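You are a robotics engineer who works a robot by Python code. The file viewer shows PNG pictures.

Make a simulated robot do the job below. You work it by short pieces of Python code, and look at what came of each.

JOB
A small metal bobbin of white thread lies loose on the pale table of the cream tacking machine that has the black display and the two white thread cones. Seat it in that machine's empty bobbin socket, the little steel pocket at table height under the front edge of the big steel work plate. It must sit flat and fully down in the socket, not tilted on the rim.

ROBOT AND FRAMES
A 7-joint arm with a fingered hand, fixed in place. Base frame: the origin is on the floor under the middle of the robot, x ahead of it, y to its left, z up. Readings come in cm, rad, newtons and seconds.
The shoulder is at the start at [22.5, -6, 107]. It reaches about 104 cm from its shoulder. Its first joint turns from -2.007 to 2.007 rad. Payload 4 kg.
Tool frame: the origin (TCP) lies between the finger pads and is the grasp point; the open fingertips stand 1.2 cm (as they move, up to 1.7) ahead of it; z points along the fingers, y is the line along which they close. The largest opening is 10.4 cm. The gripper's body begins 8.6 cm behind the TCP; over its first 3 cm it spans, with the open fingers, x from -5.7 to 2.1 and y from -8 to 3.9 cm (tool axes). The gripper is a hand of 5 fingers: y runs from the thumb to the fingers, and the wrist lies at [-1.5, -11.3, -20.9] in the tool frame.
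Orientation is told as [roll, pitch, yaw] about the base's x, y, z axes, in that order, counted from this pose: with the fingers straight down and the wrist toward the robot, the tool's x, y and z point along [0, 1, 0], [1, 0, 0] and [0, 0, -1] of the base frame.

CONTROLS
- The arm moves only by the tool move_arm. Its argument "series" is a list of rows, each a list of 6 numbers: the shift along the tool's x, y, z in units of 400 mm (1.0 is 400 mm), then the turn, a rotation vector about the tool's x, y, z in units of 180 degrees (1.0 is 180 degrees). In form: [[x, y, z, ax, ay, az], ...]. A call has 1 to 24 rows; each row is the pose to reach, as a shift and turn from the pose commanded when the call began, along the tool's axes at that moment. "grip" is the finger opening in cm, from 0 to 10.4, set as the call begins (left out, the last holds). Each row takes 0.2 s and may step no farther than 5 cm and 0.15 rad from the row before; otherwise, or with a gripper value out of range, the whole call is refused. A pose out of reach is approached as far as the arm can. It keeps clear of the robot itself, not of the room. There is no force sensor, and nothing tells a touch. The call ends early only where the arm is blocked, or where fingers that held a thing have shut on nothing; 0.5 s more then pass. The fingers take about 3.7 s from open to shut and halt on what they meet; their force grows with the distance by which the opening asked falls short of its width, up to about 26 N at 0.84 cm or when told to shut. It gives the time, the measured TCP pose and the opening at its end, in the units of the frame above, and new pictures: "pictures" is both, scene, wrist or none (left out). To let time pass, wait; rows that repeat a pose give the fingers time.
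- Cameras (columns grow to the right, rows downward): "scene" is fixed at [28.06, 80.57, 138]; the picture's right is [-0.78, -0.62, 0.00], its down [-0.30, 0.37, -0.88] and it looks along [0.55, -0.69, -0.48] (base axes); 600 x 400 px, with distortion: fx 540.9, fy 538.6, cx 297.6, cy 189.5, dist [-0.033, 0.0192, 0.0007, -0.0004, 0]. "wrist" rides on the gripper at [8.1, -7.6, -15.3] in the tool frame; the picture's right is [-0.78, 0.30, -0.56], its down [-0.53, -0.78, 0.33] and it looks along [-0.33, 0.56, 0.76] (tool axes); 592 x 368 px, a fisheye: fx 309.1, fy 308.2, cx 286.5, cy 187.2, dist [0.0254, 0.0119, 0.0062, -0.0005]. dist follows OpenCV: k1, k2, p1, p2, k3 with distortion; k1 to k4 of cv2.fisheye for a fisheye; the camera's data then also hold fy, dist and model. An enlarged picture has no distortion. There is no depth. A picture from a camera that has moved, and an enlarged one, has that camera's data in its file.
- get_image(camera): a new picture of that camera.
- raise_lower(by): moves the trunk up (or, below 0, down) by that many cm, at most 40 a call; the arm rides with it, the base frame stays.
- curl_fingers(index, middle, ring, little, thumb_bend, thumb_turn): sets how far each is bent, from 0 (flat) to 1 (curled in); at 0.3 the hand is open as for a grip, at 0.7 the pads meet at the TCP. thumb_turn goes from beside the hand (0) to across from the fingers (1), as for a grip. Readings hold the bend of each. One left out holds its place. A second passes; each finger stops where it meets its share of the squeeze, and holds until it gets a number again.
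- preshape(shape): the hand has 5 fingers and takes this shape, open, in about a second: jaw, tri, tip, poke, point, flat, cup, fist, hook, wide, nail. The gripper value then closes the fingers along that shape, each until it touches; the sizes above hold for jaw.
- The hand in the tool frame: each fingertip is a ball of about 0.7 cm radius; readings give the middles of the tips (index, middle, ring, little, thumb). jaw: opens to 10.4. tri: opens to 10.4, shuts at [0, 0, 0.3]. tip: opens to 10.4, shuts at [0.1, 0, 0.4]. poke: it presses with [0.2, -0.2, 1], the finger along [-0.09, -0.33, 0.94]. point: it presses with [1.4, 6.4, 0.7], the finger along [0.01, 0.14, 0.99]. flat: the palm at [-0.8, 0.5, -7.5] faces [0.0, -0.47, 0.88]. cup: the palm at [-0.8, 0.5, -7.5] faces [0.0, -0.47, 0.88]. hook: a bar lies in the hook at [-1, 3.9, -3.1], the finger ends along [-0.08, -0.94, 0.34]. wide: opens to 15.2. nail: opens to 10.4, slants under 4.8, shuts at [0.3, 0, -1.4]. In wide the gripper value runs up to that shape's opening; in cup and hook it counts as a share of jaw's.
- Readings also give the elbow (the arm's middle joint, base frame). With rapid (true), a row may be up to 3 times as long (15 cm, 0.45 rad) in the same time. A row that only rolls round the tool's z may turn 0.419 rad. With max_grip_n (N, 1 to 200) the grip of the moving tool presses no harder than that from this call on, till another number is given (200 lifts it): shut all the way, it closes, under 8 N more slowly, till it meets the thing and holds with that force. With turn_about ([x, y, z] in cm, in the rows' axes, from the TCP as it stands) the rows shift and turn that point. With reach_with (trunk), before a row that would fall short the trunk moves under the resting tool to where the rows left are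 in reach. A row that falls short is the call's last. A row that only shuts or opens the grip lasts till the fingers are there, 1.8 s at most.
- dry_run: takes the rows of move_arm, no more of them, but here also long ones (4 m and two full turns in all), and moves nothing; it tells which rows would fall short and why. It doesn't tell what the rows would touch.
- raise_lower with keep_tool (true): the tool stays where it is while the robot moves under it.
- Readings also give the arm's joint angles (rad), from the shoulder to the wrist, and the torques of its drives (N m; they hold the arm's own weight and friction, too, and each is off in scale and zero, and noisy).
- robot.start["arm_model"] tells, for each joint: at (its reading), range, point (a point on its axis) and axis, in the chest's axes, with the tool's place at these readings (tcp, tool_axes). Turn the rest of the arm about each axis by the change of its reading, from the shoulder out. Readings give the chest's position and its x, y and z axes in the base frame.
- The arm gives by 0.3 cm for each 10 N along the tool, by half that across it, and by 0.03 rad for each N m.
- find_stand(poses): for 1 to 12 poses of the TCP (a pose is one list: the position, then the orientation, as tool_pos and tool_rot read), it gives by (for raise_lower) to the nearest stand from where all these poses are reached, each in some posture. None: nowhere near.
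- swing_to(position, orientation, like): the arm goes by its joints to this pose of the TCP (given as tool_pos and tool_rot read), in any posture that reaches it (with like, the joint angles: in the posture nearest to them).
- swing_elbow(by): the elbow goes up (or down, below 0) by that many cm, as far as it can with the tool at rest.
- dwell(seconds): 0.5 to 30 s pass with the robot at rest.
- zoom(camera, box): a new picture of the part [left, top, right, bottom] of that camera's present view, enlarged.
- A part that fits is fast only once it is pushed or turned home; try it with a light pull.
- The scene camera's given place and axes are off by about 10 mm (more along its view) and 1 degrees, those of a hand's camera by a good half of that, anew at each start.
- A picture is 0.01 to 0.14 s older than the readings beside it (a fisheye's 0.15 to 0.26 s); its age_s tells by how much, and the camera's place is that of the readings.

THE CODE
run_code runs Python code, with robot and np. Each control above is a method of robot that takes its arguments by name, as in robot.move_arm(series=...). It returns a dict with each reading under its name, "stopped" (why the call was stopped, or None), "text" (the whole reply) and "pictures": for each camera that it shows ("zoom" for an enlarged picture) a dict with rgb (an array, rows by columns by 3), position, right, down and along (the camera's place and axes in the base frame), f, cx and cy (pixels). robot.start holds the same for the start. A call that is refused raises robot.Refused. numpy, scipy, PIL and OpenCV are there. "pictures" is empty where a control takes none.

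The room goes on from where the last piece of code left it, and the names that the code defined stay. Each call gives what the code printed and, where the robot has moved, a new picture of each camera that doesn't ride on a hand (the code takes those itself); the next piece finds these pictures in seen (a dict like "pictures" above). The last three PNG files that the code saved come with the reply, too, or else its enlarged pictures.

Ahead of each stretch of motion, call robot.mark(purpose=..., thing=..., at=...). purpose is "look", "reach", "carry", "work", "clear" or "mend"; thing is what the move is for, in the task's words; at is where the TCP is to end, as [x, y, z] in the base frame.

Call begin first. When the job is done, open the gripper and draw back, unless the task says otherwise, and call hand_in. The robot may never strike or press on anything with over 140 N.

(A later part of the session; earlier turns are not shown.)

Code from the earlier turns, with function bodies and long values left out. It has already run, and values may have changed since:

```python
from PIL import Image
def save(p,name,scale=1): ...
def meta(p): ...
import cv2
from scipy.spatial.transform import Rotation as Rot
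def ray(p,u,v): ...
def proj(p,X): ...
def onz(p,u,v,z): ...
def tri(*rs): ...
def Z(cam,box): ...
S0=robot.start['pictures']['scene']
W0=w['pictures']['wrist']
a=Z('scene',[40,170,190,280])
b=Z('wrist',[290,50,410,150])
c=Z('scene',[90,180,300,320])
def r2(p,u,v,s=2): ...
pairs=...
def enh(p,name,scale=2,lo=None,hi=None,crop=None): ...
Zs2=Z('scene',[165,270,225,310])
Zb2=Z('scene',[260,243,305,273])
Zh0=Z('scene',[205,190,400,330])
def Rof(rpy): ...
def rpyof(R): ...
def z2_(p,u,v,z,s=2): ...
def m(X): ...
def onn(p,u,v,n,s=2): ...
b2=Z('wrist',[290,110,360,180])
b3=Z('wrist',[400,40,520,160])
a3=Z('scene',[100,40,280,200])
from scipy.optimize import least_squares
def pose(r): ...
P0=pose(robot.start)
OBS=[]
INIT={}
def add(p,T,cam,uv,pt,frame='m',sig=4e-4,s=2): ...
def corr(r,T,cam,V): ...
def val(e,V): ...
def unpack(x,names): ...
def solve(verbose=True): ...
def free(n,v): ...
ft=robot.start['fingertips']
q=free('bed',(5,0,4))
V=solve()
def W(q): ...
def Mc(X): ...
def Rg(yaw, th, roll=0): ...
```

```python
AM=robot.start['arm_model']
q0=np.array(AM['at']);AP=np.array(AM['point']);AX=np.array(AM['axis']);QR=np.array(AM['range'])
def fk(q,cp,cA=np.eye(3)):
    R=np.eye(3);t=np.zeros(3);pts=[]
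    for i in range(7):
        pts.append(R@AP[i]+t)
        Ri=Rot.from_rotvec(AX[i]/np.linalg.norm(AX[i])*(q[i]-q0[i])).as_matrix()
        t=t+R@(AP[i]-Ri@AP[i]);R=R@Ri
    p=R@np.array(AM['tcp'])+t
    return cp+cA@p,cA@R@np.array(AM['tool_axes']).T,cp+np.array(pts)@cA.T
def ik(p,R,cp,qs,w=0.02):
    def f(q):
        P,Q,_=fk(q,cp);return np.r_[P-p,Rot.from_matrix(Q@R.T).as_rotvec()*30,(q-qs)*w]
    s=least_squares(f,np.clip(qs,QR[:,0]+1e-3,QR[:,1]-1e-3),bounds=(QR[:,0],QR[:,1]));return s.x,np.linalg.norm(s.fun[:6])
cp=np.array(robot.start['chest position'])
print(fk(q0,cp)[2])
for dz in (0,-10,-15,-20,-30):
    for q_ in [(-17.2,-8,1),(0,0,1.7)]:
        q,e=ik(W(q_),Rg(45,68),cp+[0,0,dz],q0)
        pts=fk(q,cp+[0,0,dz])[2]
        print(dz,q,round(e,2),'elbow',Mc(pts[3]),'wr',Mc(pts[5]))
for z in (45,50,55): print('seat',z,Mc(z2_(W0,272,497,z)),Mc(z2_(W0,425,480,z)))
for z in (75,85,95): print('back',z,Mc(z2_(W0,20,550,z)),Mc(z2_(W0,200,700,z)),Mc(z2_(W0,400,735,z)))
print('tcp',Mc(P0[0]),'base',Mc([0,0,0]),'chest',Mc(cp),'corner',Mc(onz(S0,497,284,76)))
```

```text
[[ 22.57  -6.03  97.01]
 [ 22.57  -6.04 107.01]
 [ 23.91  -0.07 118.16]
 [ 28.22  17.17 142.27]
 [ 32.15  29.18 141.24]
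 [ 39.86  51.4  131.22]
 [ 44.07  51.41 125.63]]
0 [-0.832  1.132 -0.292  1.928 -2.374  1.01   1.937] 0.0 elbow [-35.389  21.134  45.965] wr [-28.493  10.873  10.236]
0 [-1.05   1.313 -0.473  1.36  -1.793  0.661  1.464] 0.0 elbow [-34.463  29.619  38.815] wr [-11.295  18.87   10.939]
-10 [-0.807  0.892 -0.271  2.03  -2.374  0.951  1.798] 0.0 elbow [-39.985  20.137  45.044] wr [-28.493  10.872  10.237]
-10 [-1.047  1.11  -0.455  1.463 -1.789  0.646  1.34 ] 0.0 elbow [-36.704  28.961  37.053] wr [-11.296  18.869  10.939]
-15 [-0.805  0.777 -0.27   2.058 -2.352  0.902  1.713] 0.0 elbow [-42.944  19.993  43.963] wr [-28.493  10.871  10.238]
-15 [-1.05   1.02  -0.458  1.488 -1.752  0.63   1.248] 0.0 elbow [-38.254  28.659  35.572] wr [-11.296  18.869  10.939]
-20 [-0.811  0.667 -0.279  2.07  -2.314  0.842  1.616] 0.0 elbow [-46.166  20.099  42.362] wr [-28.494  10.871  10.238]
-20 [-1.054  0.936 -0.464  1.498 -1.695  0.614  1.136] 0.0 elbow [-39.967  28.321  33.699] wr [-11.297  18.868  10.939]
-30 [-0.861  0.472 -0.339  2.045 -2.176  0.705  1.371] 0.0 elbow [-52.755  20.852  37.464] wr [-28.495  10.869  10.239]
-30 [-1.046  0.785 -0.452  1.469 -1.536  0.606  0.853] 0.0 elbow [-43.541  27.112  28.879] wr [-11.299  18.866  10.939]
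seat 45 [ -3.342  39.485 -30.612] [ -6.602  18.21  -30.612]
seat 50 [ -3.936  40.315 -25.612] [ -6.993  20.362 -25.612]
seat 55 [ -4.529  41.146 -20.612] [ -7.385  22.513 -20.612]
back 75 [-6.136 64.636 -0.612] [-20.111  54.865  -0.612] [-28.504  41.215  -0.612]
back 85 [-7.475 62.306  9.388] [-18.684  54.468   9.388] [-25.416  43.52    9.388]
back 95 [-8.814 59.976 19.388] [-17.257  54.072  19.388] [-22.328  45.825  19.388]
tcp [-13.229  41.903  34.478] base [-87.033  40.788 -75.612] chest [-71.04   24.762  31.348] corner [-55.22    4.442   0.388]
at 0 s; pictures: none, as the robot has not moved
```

```python
Zh1=Z('scene',[210,90,450,330]); save(Zh1,'a.png',2)
robot.mark(purpose='reach',thing='bobbin',at=[float(v) for v in W((-17.2,-8,1))])
r=robot.preshape(shape='tip');print(r['text'])
P1=pose(r);ft1=r['fingertips']
Zh2=Z('scene',[210,130,410,330]); save(Zh2,'b.png',2)
W1=robot.get_image(camera='wrist')['pictures']['wrist'];save(W1,'c.png',2)
```

```text
time: 0.9
tool_pos: [51.24, 53.15, 110.08]
tool_rot: [-0.002, 0.002, 0.002]
finger_gap: 10.32
shape: tip
bend: [0.31, 0.9, 0.92, 0.92, 0.3, 0.97]
fingertips: [[0.11, 5.87, 0.26], [-0.94, -0.35, -4.22], [-2.52, -0.81, -5.0], [-3.61, -0.89, -5.48], [0.03, -5.89, 0.16]]
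joint angles: [-1.347, 0.503, -0.103, 1.473, -0.66, 1.054, 1.566]
joint torques: [0.37, -25.97, -1.21, -8.6, -0.47, -0.04, 0.29]
elbow: [28.06, 17.61, 142.35]
trunk travel left (down, up): [-60.5, 30.5]
chest position: [22.64, 0.05, 106.96]
chest axes: [[1.0, 0.0, -0.0007], [0.0, 1.0, -0.0007], [0.0007, 0.0007, 1.0]]
at 1 s; pictures: scene, a.png, b.png, c.png
```

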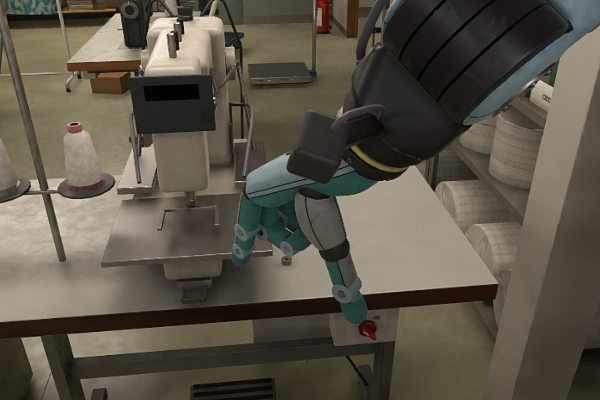

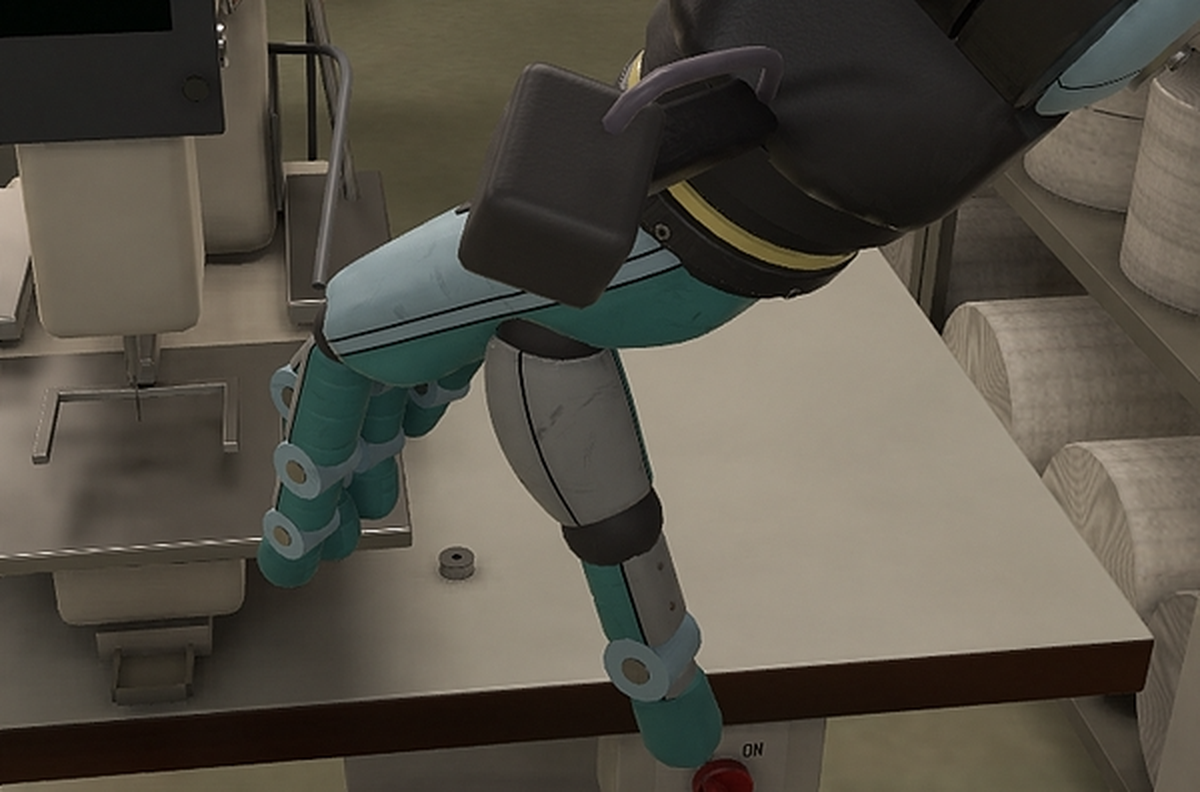

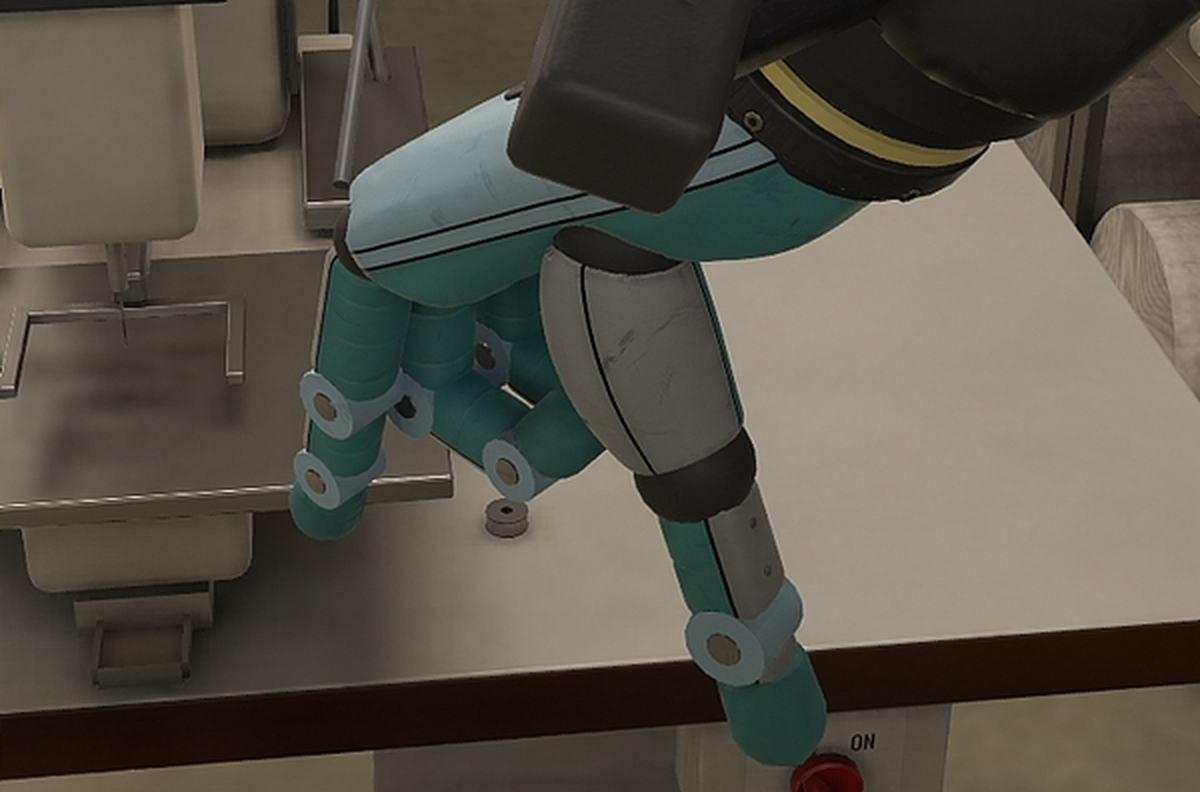

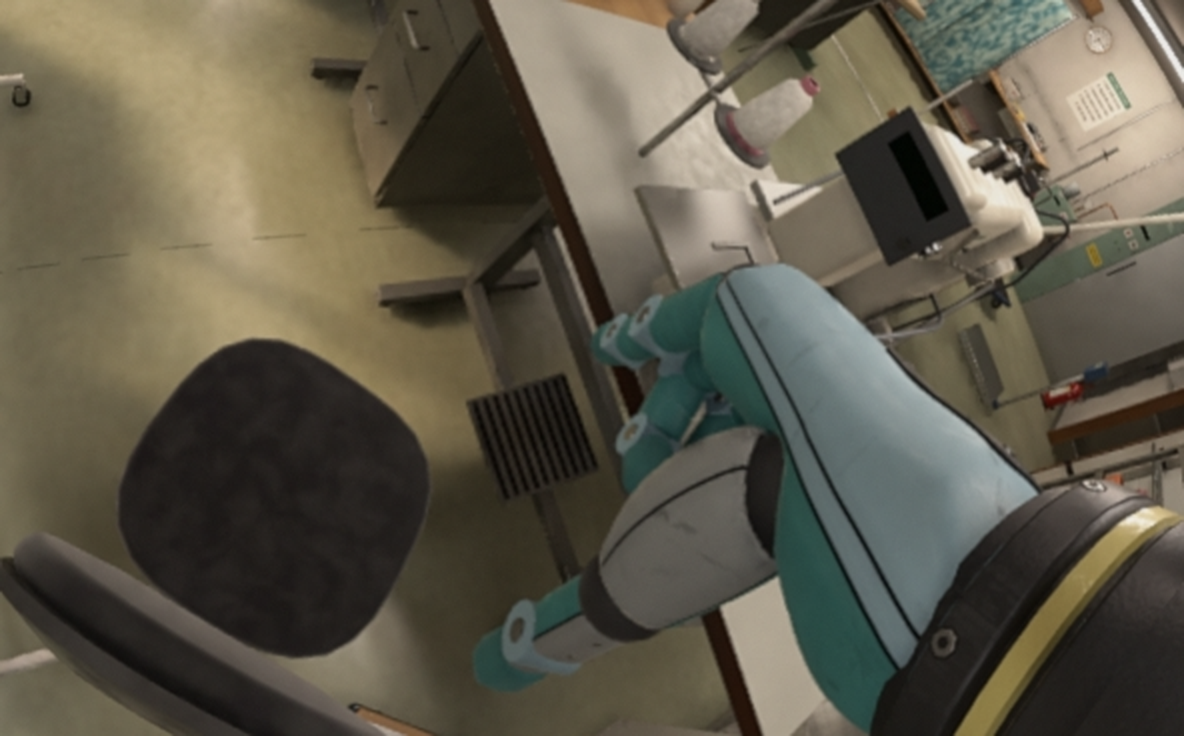

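```python
CMD=[P1[0].copy(),Rof([0,0,0.002])]
def rows_of(ps,base=None):
    p0,Rc=base or CMD
    return [[float(v) for v in np.r_[Rc.T@(p-p0)/40,Rot.from_matrix(Rc.T@R).as_rotvec()/np.pi]] for p,R in ps]
def chain(pts,r,n=6):
    pts=np.array(pts,float);return [(pts[i]+(pts[i+1]-pts[i])*t,r) for i in range(len(pts)-1) for t in np.linspace(0,1,n)]
cr,cd,ca=np.array([-0.78,0.30,-0.56]),np.array([-0.53,-0.78,0.33]),np.array([-0.33,0.56,0.76]);cc=np.array([8.1,-7.6,-15.3])
HM={'little':chain([(-3.61,-.89,-5.48),(-3.8,.2,-4.4),(-4.1,2.1,-5.3),(-4.4,2.3,-8.7)],1.0),
 'ring':chain([(-2.52,-.81,-5),(-2.6,.3,-3.6),(-2.7,2.6,-4.1),(-2.8,2.8,-8)],1.0),
 'middle':chain([(-.94,-.35,-4.22),(-1,.8,-3),(-1,3.1,-3.7),(-1.1,2.9,-7.8)],1.0),
 'palm':chain([(-4.4,2.3,-8.9),(-4.4,-1,-9.5),(-4.4,-5,-11.5)],1.4),
 'wrist':chain([(-1.5,-7.1,-15.3),(-1.5,-11.3,-20.9)],5.),
 'cam':[(cc+i*2.1*cr+j*2.1*cd+k*ca,0.1) for i in np.linspace(-1,1,5) for j in np.linspace(-1,1,5) for k in (0,-2.5)]}
BOX={'plate':((-14,-19,8.9),(14,2.02,10)),'table':((-55,-60,-4),(60,3.13,0)),'bed':((-5,-30,2.5),(5,-1.8,9))}
def clear(q,R):
    out={}
    for k,sp in HM.items():
        X=np.array([Mc(W(q)+R@p) for p,_ in sp]);rr=np.array([r for _,r in sp])
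        for n,(lo,hi) in BOX.items():
            d=(np.linalg.norm(X-np.clip(X,lo,hi),axis=1)-rr).min()
            if d<2.5: out[k+'-'+n]=round(float(d),1)
    return out
for yaw in (50,60,70):
  for th in (55,62,68):
    print(yaw,th,'pick',clear((-17.2,-8,1),Rg(yaw,th)),'\n     place',clear((0,.3,1.8),Rg(yaw,th)))
RG=Rg(60,62)
seq=[(W(q),RG) for q in [(-20,3,9),(-18,-5,3.5),(-17.2,-8,1),(-17.5,-5,3),(-14,4,3),(-2,4,3),(0,0.3,1.8),(-2,12,5)]]
print(robot.dry_run(series=rows_of(seq))['text'])
def cam_corr(p,T,cam):
    q=dict(p)
    if cam=='s': M=V['sR'];q['position']=p['position']+V['sp']
    else: M=T[1]@V['wR']@T[1].T;q['position']=p['position']+T[1]@V['wp']
    for k in ('right','down','along'): q[k]=M@p[k]
    return q
def overlay(p,T,cam,name,sph=None,pts=None,s=2,gain=1.0):
    q=cam_corr(p,T,cam);im=cv2.resize(np.clip(np.asarray(p['rgb'])*gain,0,255).astype(np.uint8),None,fx=s,fy=s,interpolation=cv2.INTER_CUBIC)
    for c_,r_ in sph or []:
        X=T[0]+T[1]@c_;uv=(proj(q,X)[0]+.5)*s-.5;rad=r_*q['f']*s/((X-q['position'])@q['along'])
        cv2.circle(im,tuple(int(round(v)) for v in uv),int(rad),(255,255,0),1)
    for X in pts or []:
        uv=(proj(q,X)[0]+.5)*s-.5;cv2.circle(im,tuple(int(round(v)) for v in uv),2,(255,0,0),-1)
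    Image.fromarray(im).save(name)
Zh3=Z('scene',[210,90,450,330])
overlay(Zh3,P1,'s','a.png',HM['cam']+HM['middle'][::5]+HM['wrist'][::5]+HM['little'][::5],gain=1.5)
```

```text
50 55 pick {'little-plate': 0.3, 'ring-plate': 0.3, 'middle-plate': 1.6, 'palm-plate': -0.1} 
     place {'little-plate': -0.2, 'ring-plate': 1.2, 'palm-plate': 1.9}
50 62 pick {'little-plate': 0.4, 'ring-plate': 0.9, 'middle-plate': 2.4, 'middle-table': 2.3, 'palm-plate': -0.0} 
     place {'little-plate': 0.5, 'ring-plate': 1.8}
50 68 pick {'little-plate': 0.6, 'ring-plate': 1.5, 'middle-table': 2.1, 'palm-plate': 0.1} 
     place {'little-plate': 1.1, 'ring-plate': 2.3}
60 55 pick {'little-plate': 1.0, 'ring-plate': 1.0, 'middle-plate': 2.1, 'palm-plate': 0.8, 'cam-table': 2.3} 
     place {'little-plate': 0.0, 'ring-plate': 1.3, 'palm-plate': 1.8}
60 62 pick {'little-plate': 1.3, 'ring-plate': 1.6, 'middle-table': 2.3, 'palm-plate': 1.1, 'cam-table': 1.6} 
     place {'little-plate': 0.6, 'ring-plate': 1.8}
60 68 pick {'little-plate': 1.7, 'ring-plate': 2.1, 'middle-table': 2.1, 'palm-plate': 1.3, 'cam-table': 1.4} 
     place {'little-plate': 1.1, 'ring-plate': 2.3}
70 55 pick {'little-plate': 1.5, 'ring-plate': 1.9, 'palm-plate': 1.7, 'cam-table': 1.3} 
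     place {'little-plate': 0.0, 'little-bed': 2.5, 'ring-plate': 1.2, 'palm-plate': 1.4, 'wrist-plate': 1.2}
70 62 pick {'little-plate': 2.0, 'ring-plate': 2.5, 'middle-table': 2.3, 'palm-plate': 2.1, 'cam-table': -0.1} 
     place {'little-plate': 0.5, 'ring-plate': 1.7, 'palm-plate': 2.2, 'wrist-plate': 1.9}
70 68 pick {'little-plate': 2.4, 'middle-table': 2.1, 'cam-table': -0.1} 
     place {'little-plate': 1.1, 'ring-plate': 2.2}
every row is in reach
fingertips at the last pose, as now bent (base frame): [[83.4, 44.6, 80.6], [77.2, 41.2, 83.6], [77.1, 40.7, 85.4], [77.1, 40.6, 86.6], [77.5, 34.5, 80.7]]
at 1 s; pictures: scene, a.png
```

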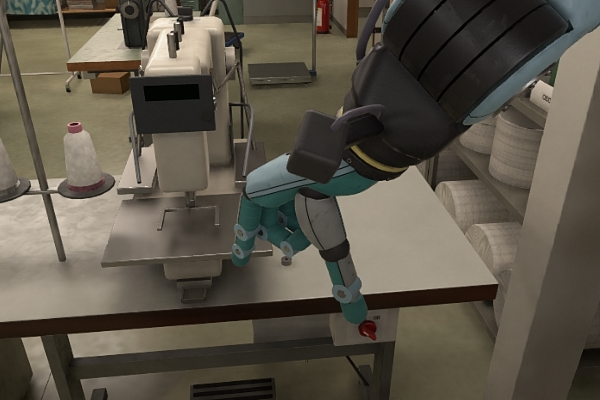

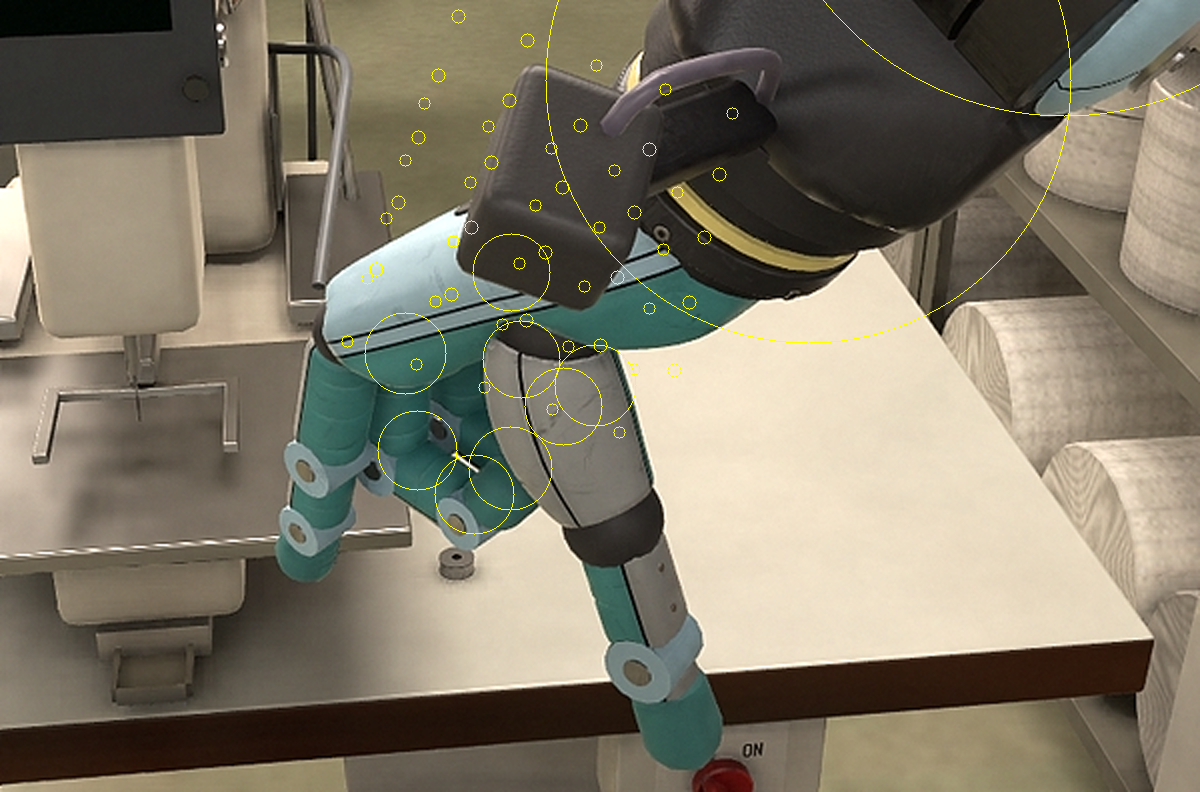

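```python
from scipy.special import comb
def path(ctrl,R1,n,ease=True):
    C=np.array([CMD[0]]+list(ctrl));k=len(C)-1
    t=np.linspace(0,1,400);B=sum(comb(k,i)*((1-t)**(k-i)*t**i)[:,None]*C[i] for i in range(k+1))
    L=np.r_[0,np.cumsum(np.linalg.norm(np.diff(B,axis=0),axis=1))]+t*1e-9;L/=L[-1]
    u=np.arange(1,n+1)/n
    s=0.25*u+0.75*(3*u**2-2*u**3) if ease else u
    rv=Rot.from_matrix(CMD[1].T@R1).as_rotvec()
    return [(np.array([np.interp(x,L,B[:,j]) for j in range(3)]),CMD[1]@Rot.from_rotvec(rv*x).as_matrix()) for x in s]
def go(ps,**kw):
    r=robot.move_arm(series=rows_of(ps),**kw)
    print(r['text'])
    CMD[0],CMD[1]=ps[-1][0].copy(),ps[-1][1].copy()
    T=pose(r);print('stopped',r['stopped'],'err',T[0]-CMD[0],Rot.from_matrix(T[1]@CMD[1].T).as_rotvec(),'mach',Mc(T[0]))
    return r
RG=Rg(65,65)
seq=[(W(q),RG) for q in [(-21,2.5,9),(-18,-5,3.5),(-17.2,-8,0),(-17.5,-5,3),(-14,4,3),(-2,4,3),(0,0.3,1),(-2,12,5)]]
d1=robot.dry_run(series=rows_of(seq))['text'];print(d1)
ps=path([W((-24,14,16)),W((-21,2.5,9))],RG,17)
d2=robot.dry_run(series=rows_of(ps))['text'];print(d2)
if 'every row' in d1 and 'every row' in d2:
    robot.mark(purpose='reach',thing='bobbin',at=[float(v) for v in ps[-1][0]])
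    r=go(ps,grip=3.8);P2=pose(r);ft2=r['fingertips']
    W2=robot.get_image(camera='wrist')['pictures']['wrist'];save(W2,'c.png',2)
```

```text
would fall short: row 2, 3, 4 (row 2: joint 5 at its end (1 is at the shoulder); short by 2.0 cm and 0.0 rad; another posture of the arm reaches the last pose; with reach_with the robot looks for a place from which the rows are in reach)
fingertips at the last pose, as now bent (base frame): [[82.9, 44.9, 80.6], [77.0, 41.0, 83.4], [76.8, 40.5, 85.2], [76.8, 40.4, 86.4], [77.9, 34.3, 80.7]]
every row is in reach
fingertips at the last pose, as now bent (base frame): [[76.2, 24.7, 84.6], [70.3, 20.8, 87.4], [70.1, 20.3, 89.2], [70.1, 20.2, 90.4], [71.2, 14.2, 84.7]]
at 1 s; pictures: scene
```

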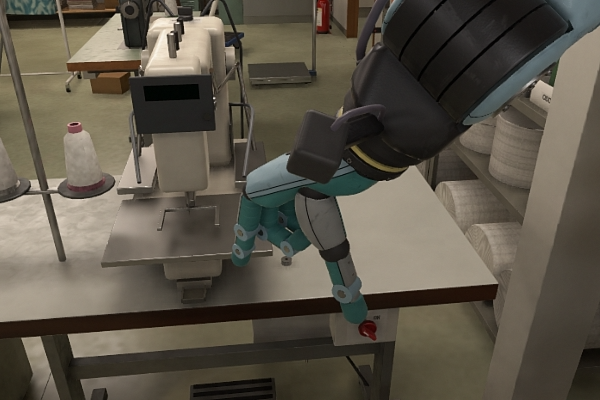

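```python
wp=[(-21,2.5,9),(-18,-5,3.5),(-17.2,-8,0),(-17.5,-5,3),(-14,4,3),(-2,4,3),(0,0.3,1),(-2,12,5)]
for yaw,th in [(60,62),(60,65),(63,62),(65,60),(55,65),(65,65),(70,60)]:
    R=Rg(yaw,th)
    ps=path([W((-24,14,16)),W((-21,2.5,9))],R,17)
    print(yaw,th,robot.dry_run(series=rows_of(ps+[(W(q),R) for q in wp[1:]]))['text'].split('\n')[0][:150])
for dz in (0,-10,-20,-30):
    q=q0.copy()
    for p,R in path([W((-24,14,16)),W((-21,2.5,9))],RG,17): q,e=ik(p,R,cp+[0,0,dz],q)
    for i,q_ in enumerate(wp):
        q,e=ik(W(q_),RG,cp+[0,0,dz],q)
        if i in (0,2,4,6): print(dz,q_,q,round(e,2),'elbow',fk(q,cp+[0,0,dz])[2][3])
```

```text
60 62 every row is in reach
60 65 every row is in reach
63 62 would fall short: row 18, 19 (row 18: joint 5 at its end (1 is at the shoulder); short by 0.3 cm and 0.0 rad; another posture of the arm reaches the l
65 60 would fall short: row 18, 19, 20 (row 18: joint 5 at its end (1 is at the shoulder); short by 4.3 cm and 0.0 rad; another posture of the arm reaches t
55 65 every row is in reach
65 65 would fall short: row 18, 19, 20 (row 18: joint 5 at its end (1 is at the shoulder); short by 2.0 cm and 0.0 rad; another posture of the arm reaches t
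70 60 would fall short: row 17, 18, 19, 20, 21 (row 17: joint 5 at its end (1 is at the shoulder); short by 0.5 cm and 0.017 rad; another posture of the arm
0 (-21, 2.5, 9) [-1.028  0.894 -0.4    2.315 -2.758  1.115  2.159] 0.0 elbow [ 42.158  23.416 130.724]
0 (-17.2, -8, 0) [-0.994  1.257 -0.605  2.034 -2.862  1.084  2.441] 0.99 elbow [ 47.02   27.362 117.016]
0 (-14, 4, 3) [-0.958  1.042 -0.275  2.062 -2.657  1.06   2.039] 0.0 elbow [ 45.632  24.858 125.097]
0 (0, 0.3, 1) [-0.88   1.199 -0.297  1.573 -2.605  0.758  1.897] 0.0 elbow [ 49.506  24.737 118.877]
-10 (-21, 2.5, 9) [-0.936  0.587 -0.31   2.368 -2.743  0.967  1.925] 0.0 elbow [ 39.327  14.67  130.237]
-10 (-17.2, -8, 0) [-0.021  0.923  0.523  2.137 -2.862  1.146  1.366] 1.09 elbow [ 58.409  -3.323 119.847]
-10 (-14, 4, 3) [-0.207  0.896  0.617  2.148 -2.642  1.246  1.308] 0.0 elbow [ 56.468   3.427 120.982]
-10 (0, 0.3, 1) [-0.274  1.07   0.577  1.669 -2.612  0.987  1.128] 0.0 elbow [ 59.32    6.561 114.446]
-20 (-21, 2.5, 9) [-0.906  0.32  -0.271  2.347 -2.639  0.751  1.684] 0.0 elbow [ 33.868   6.637 126.067]
-20 (-17.2, -8, 0) [-0.187  0.623  0.299  2.189 -2.862  0.921  1.566] 0.0 elbow [ 49.691   0.277 119.229]
-20 (-14, 4, 3) [-0.419  0.571  0.36   2.17  -2.51   0.953  1.41 ] 0.0 elbow [ 45.769   5.828 120.693]
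-20 (0, 0.3, 1) [-0.452  0.811  0.312  1.701 -2.448  0.768  1.219] 0.0 elbow [ 52.011   9.629 113.49 ]
-30 (-21, 2.5, 9) [-0.94   0.112 -0.292  2.255 -2.389  0.536  1.338] 0.0 elbow [ 28.523   0.173 118.721]
-30 (-17.2, -8, 0) [-0.446  0.387 -0.011  2.163 -2.862  0.648  1.684] 0.0 elbow [ 40.347   2.402 114.777]
-30 (-14, 4, 3) [-0.719  0.342 -0.001  2.124 -2.389  0.658  1.373] 0.0 elbow [ 36.084   5.778 115.629]
-30 (0, 0.3, 1) [-0.695  0.631 -0.033  1.671 -2.282  0.51   1.218] 0.0 elbow [ 44.329  11.932 108.903]
at 1 s; pictures: scene
```

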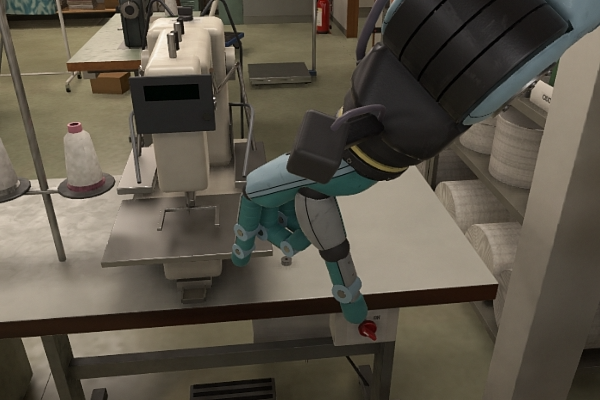

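```python
RG=Rg(60,65)
ps=path([W((-23,14,16)),W((-20.5,2.5,9))],RG,17)
d2=robot.dry_run(series=rows_of(ps))['text'];print(d2)
if 'every row' in d2:
    robot.mark(purpose='reach',thing='bobbin',at=[float(v) for v in ps[-1][0]])
    r=go(ps,grip=3.8);P2=pose(r);ft2=r['fingertips']
    W2=robot.get_image(camera='wrist')['pictures']['wrist'];save(W2,'c.png',2)
```

```text
every row is in reach
fingertips at the last pose, as now bent (base frame): [[77.0, 24.8, 84.6], [70.7, 21.4, 87.4], [70.5, 21.0, 89.2], [70.5, 20.9, 90.4], [71.1, 14.7, 84.7]]
time: 5.5
tool_pos: [73.92, 19.99, 84.81]
tool_rot: [-1.136, 0.004, 1.042]
finger_gap: 3.66
shape: tip
bend: [0.55, 0.93, 0.95, 0.96, 0.56, 1.0]
fingertips: [[-0.02, 2.64, 0.39], [-0.81, -0.43, -4.72], [-2.48, -0.72, -5.51], [-3.57, -0.82, -6.24], [-0.02, -2.71, 0.34]]
joint angles: [-1.098, 0.899, -0.44, 2.281, -2.625, 1.026, 2.149]
joint torques: [-0.05, -25.72, -4.7, -1.27, 0.73, 1.03, 0.35]
elbow: [40.28, 25.06, 130.37]
joints allow a turn about the tool's z of: [1.396, -3.84]
trunk travel left (down, up): [-60.5, 30.5]
chest position: [22.66, 0.03, 106.95]
chest axes: [[1.0, 0.0, -0.0009], [0.0, 1.0, -0.0005], [0.0009, 0.0005, 1.0]]
stopped None err [-0.143 -0.19   0.198] [-0.004  0.001 -0.005] mach [-20.736   2.467   9.198]
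at 6 s; pictures: scene, c.png
```

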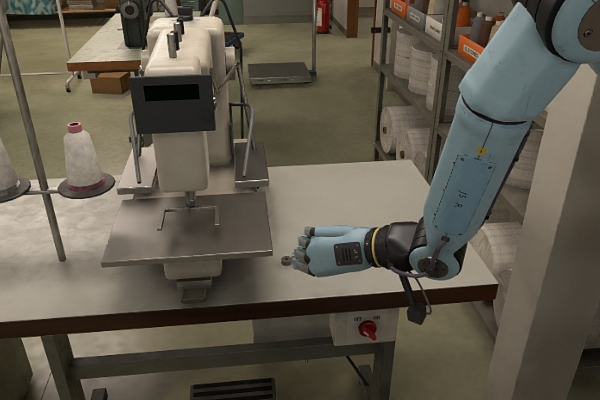

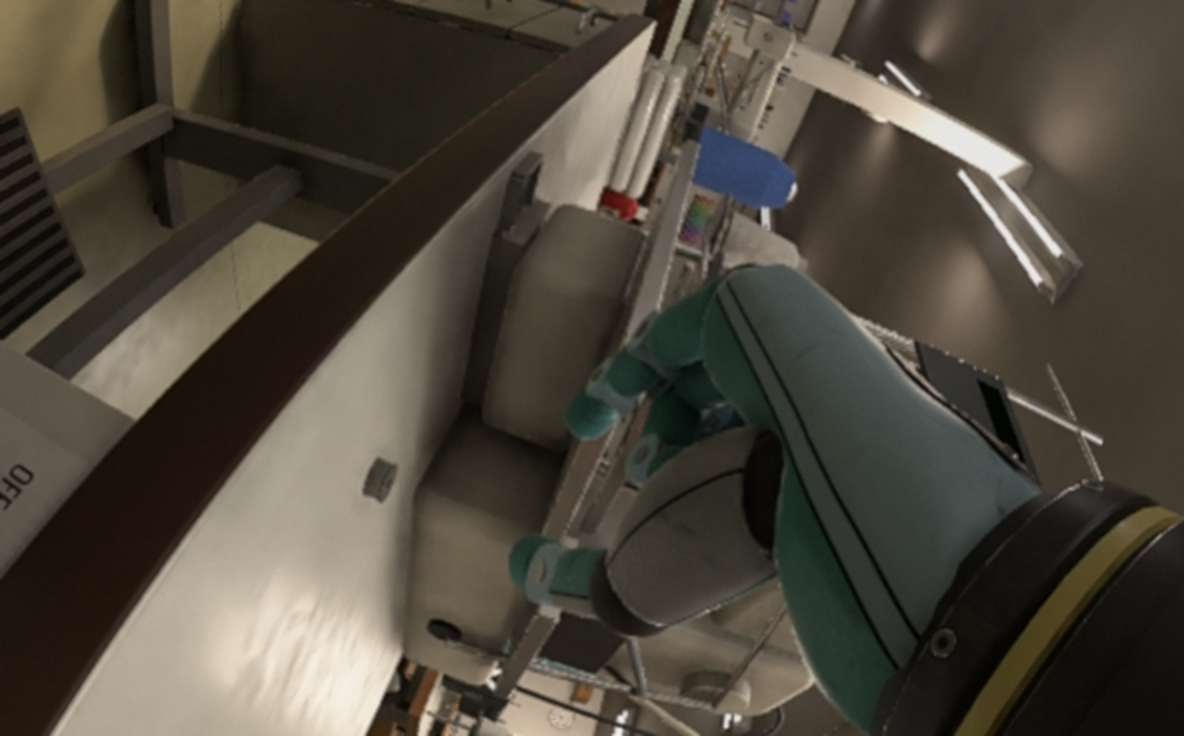

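```python
A2=Z('wrist',[160,210,220,270]);enh(A2,'a.png')
B2=Z('wrist',[235,60,295,125]);enh(B2,'b.png')
C2=Z('wrist',[240,170,380,310]);enh(C2,'c.png')
rr=robot.get_image(camera='wrist');print(rr['text']);print({k:v for k,v in rr.items() if k not in('pictures','text')})
print(meta(A2),meta(W2))
print(P2[1].T@(W2['position']-P2[0]),P0[1].T@(W0['position']-P0[0]),P1[1].T@(W1['position']-P1[0]))
```

```text
taken
{'stopped': None, 'taken': ''}
{'position': array([55.21, 22.1 , 84.02]), 'right': array([-0.002,  0.347,  0.938]), 'down': array([ 0.064, -0.936,  0.347]), 'along': array([ 0.998,  0.061, -0.021]), 'f': 2208.4, 'cx': 1025.0, 'cy': -107.2, 'age_s': 0.205} {'position': array([55.21, 22.1 , 84.02]), 'right': array([-0.002,  0.347,  0.938]), 'down': array([ 0.064, -0.936,  0.347]), 'along': array([ 0.998,  0.061, -0.021]), 'f': 309.1, 'cx': 286.5, 'cy': 187.2, 'fy': 308.2, 'dist': array([ 0.025,  0.012,  0.006, -0.001]), 'model': 'fisheye', 'age_s': 0.205}
[  7.997  -7.614 -15.271] [  7.975  -7.524 -15.44 ] [  7.954  -7.555 -15.431]
at 6 s; pictures: a.png, b.png, c.png
```

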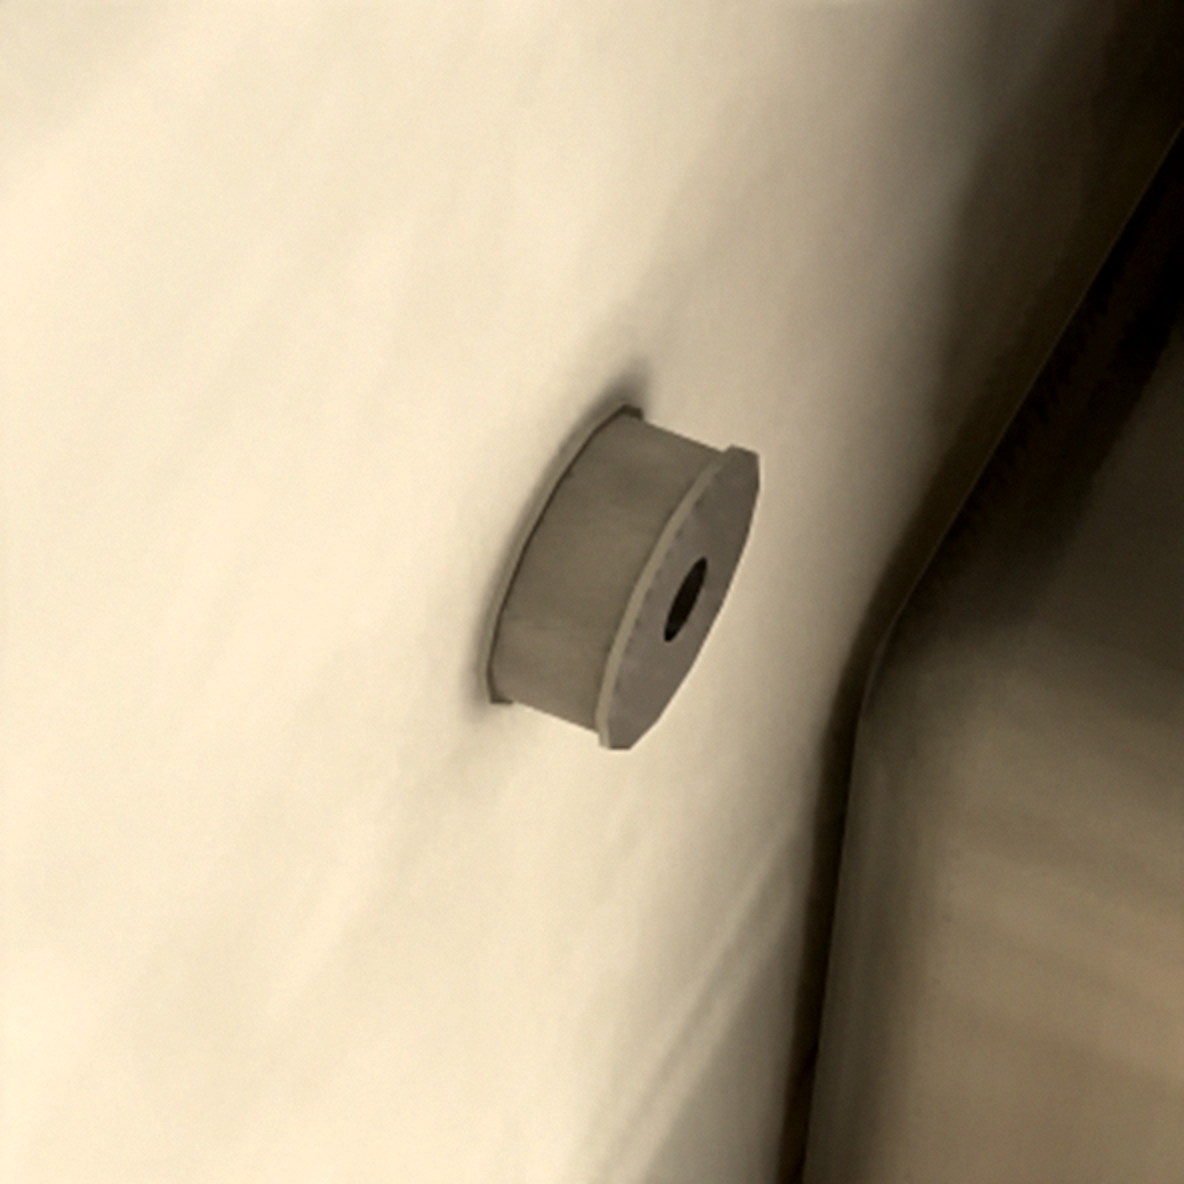

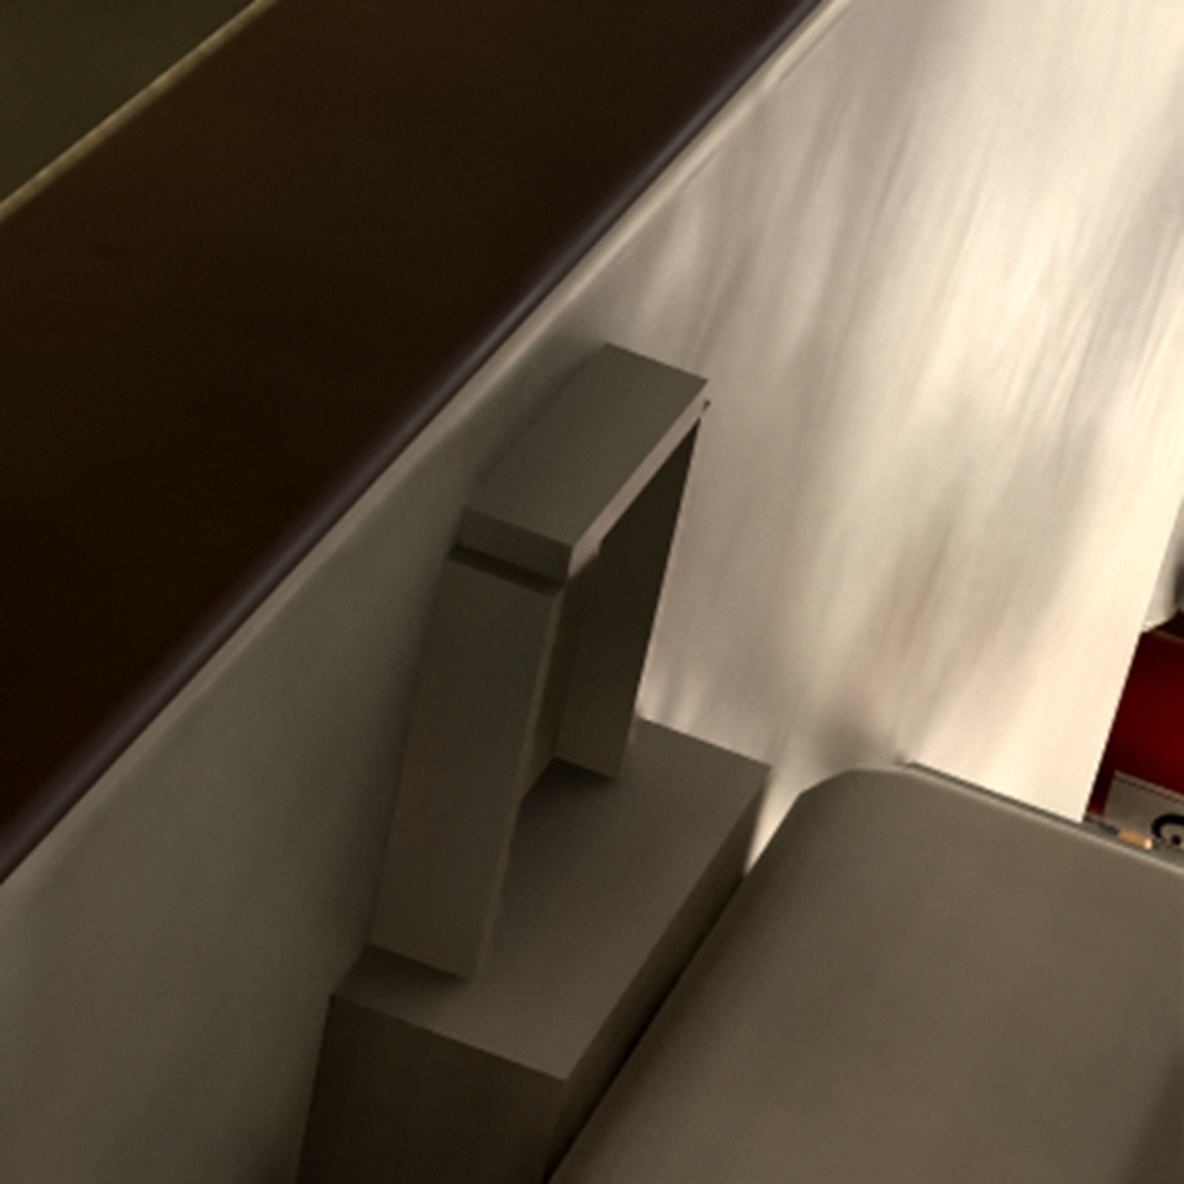

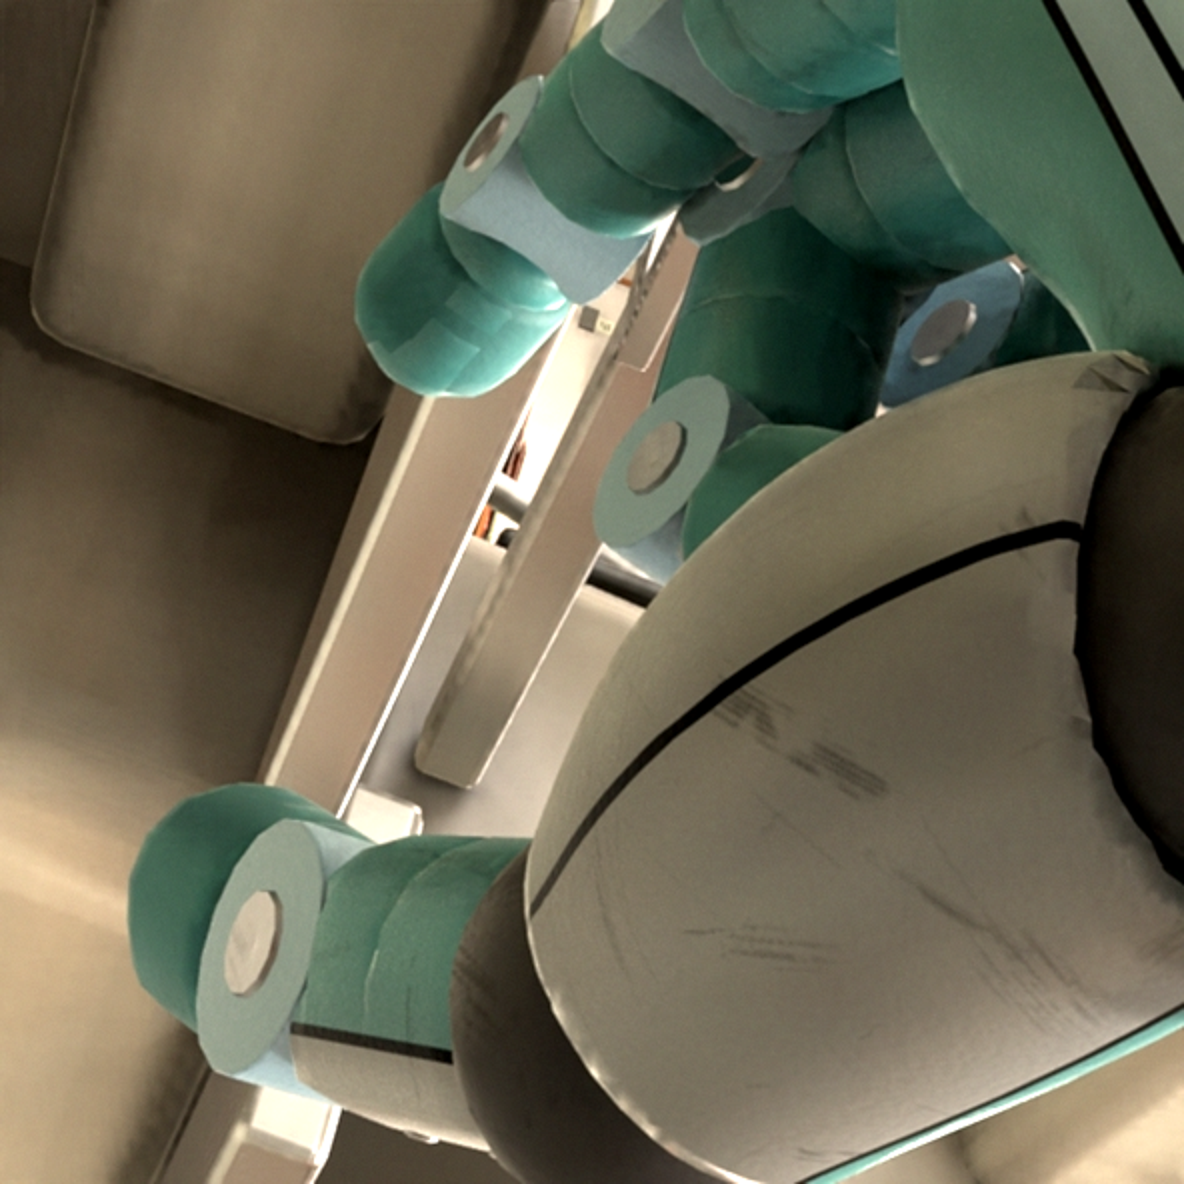

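```python
POSES=[P0,P2]
def pidx(T):
    for i,p in enumerate(POSES):
        if p is T: return i
    POSES.append(T);return len(POSES)-1
def solve(verbose=True):
    for o in OBS: pidx(o[1])
    names=list(INIT);nn=len(names);npz=len(POSES)
    def res(x):
        V=unpack(x[:16+nn],names);D=x[16+nn:].reshape(-1,6);DR=Rot.from_rotvec(D[:,3:]).as_matrix()
        out=[x[0:3]/0.8,x[3:6]/0.012,x[6:9]/0.4,x[9:12]/0.007,(x[16:16+nn]-np.array([INIT[k] for k in names]))/30,(D/np.array([.07]*3+[.002]*3)).ravel()]
        for r,T,cam,fr,pt,sig in OBS:
            o,d=corr(r,T,cam,V);q=np.array([val(e,V) for e in pt],float);i=pidx(T)
            if cam=='w': o=o+D[i,:3];d=DR[i]@d
            X=V['O']+V['M']@q if fr=='m' else T[0]+T[1]@q
            v=(X-o);v/=np.sqrt(v@v);out.append((v-d)/sig)
        return np.concatenate(out)
    x0=np.r_[V['x'][:16],[V.get(k,INIT[k]) for k in names],np.zeros(6*npz)]
    s=least_squares(res,x0,x_scale='jac',loss='soft_l1',f_scale=2.,max_nfev=60)
    sd=np.sqrt(np.diag(np.linalg.inv(s.jac.T@s.jac)))
    Vn=unpack(s.x[:16+nn],names);Vn['D']=s.x[16+nn:].reshape(-1,6)
    print('scene',s.x[:3],np.degrees(s.x[3:6]),'wrist',s.x[6:9],np.degrees(s.x[9:12]),sd[6:9])
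    print('O',s.x[12:15],sd[12:15],'yaw',np.degrees(s.x[15]),'\nD',Vn['D'])
    print({k:(round(float(Vn[k]),2),round(float(e),2)) for k,e in zip(names,sd[16:])})
    print('res',np.round(np.linalg.norm(s.fun[12+nn+6*npz:].reshape(-1,3),axis=1),1))
    return Vn
add(A2,P2,'w',(685,599),('bu','bn','bz'));add(A2,P2,'w',(553,551),('bu','bn',0),sig=1e-3)
for uv,q in [((607,344),('sw','sf',0)),((708,380),('sw','sf','rim')),((466,507),('-sw','sf',0)),((573,545),('-sw','sf','rim')),((617,779),('sw',-1.7,'rim')),((769,765),('bw',-1.7,'bh')),((566,1079),('-bw',-1.7,'bh')),((331,994),('-bw',-1.7,0))]: add(B2,P2,'w',uv,q)
INIT.update(e5=12,e6=-8)
add(B2,P2,'w',(822,0),('e5','en',0),sig=1e-3);add(B2,P2,'w',(0,885),('e6','en',0),sig=1e-3)
add(C2,P2,'w',(443,310),ft2[0],'t',4e-3);add(C2,P2,'w',(240,897),ft2[4],'t',5e-3)
V=solve()
print('bobbin',W((V['bu'],V['bn'],V['bz'])))
H2=Z('scene',[270,210,370,290]);enh(H2,'a.png')
overlay(H2,P2,'s','b.png',[(np.array(f),.75) for f in ft2]+HM['little'][::5]+HM['palm'][::5],gain=1.5)
overlay(C2,P2,'w','c.png',[(np.array(f),.7) for f in ft2],gain=1.5)
```

```text
scene [ 1.044 -0.489 -1.052] [-0.254 -0.434  0.015] wrist [ 0.265 -0.253 -0.495] [ 0.536 -0.308  0.011] [0.112 0.102 0.173]
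O [89.834 33.221 76.206] [0.176 0.078 0.091] yaw 45.168705632259666 
D [[-0.018  0.037 -0.017 -0.     0.001  0.   ]
 [-0.007  0.017  0.04   0.    -0.     0.   ]]
{'pw': (13.82, 0.07), 'pn': (2.04, 0.17), 'ph': (9.89, 0.12), 'pb': (-18.64, 0.25), 'sw': (1.78, 0.01), 'sf': (1.96, 0.02), 'bw': (2.98, 0.02), 'bh': (1.96, 0.02), 'rim': (0.87, 0.01), 'en': (3.12, 0.04), 'e1': (17.33, 0.07), 'e2': (-18.5, 0.07), 'e3': (16.73, 0.08), 'e4': (3.6, 0.05), 'dw': (3.94, 0.02), 'dn': (-1.98, 0.3), 'd0': (35.1, 0.13), 'd1': (37.44, 0.13), 'bu': (-16.99, 0.07), 'bn': (-7.83, 0.08), 'bz': (0.9, 0.03), 'pu': (8.87, 0.13), 'rodx': (25.95, 0.12), 'rody': (-14.04, 0.14), 'rodz': (0.0, 30.0), 'footx': (4.74, 0.11), 'footy': (-2.74, 0.46), 'footz': (12.67, 0.29), 'shelfx': (14.77, 0.21), 'shelfy': (-19.99, 0.67), 'shelfz': (11.87, 0.34), 'pinx': (9.92, 0.17), 'piny': (-17.55, 0.67), 'pinz': (14.05, 0.34), 'conex': (18.34, 0.18), 'coney': (-13.59, 0.47), 'conez': (27.79, 0.17), 'rodendx': (-5.52, 0.06), 'rodendy': (-12.08, 0.69), 'rodendz': (36.67, 0.19), 'dip0x': (1.4, 0.14), 'dip0y': (5.17, 0.19), 'dip0z': (-1.26, 0.19), 'pip0x': (1.59, 0.16), 'pip0y': (4.34, 0.2), 'pip0z': (-3.59, 0.19), 'bedx': (4.76, 0.21), 'bedy': (-2.46, 0.86), 'bedz': (2.42, 0.67), 'e5': (7.42, 0.16), 'e6': (-10.72, 0.08)}
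res [1.  0.5 0.3 0.5 1.  0.4 0.9 0.3 0.4 0.8 0.7 0.3 0.2 0.1 0.1 0.8 1.  0.2
 0.3 0.2 0.1 0.5 0.4 0.5 1.  0.1 0.1 0.2 1.3 0.7 1.  0.7 0.5 0.2 0.4 1.4
 1.  0.5 0.4 0.4 0.  0.  0.1 0.1 0.5 0.7 0.1 0.7 1.  0.3 0.3 0.2 0.6 0.5
 0.2 1.1 0.4 0.5 1.4 1.1 1.  0.8 0.8 0.6 0.5]
bobbin [83.406 15.653 77.104]
at 6 s; pictures: a.png, b.png, c.png
```

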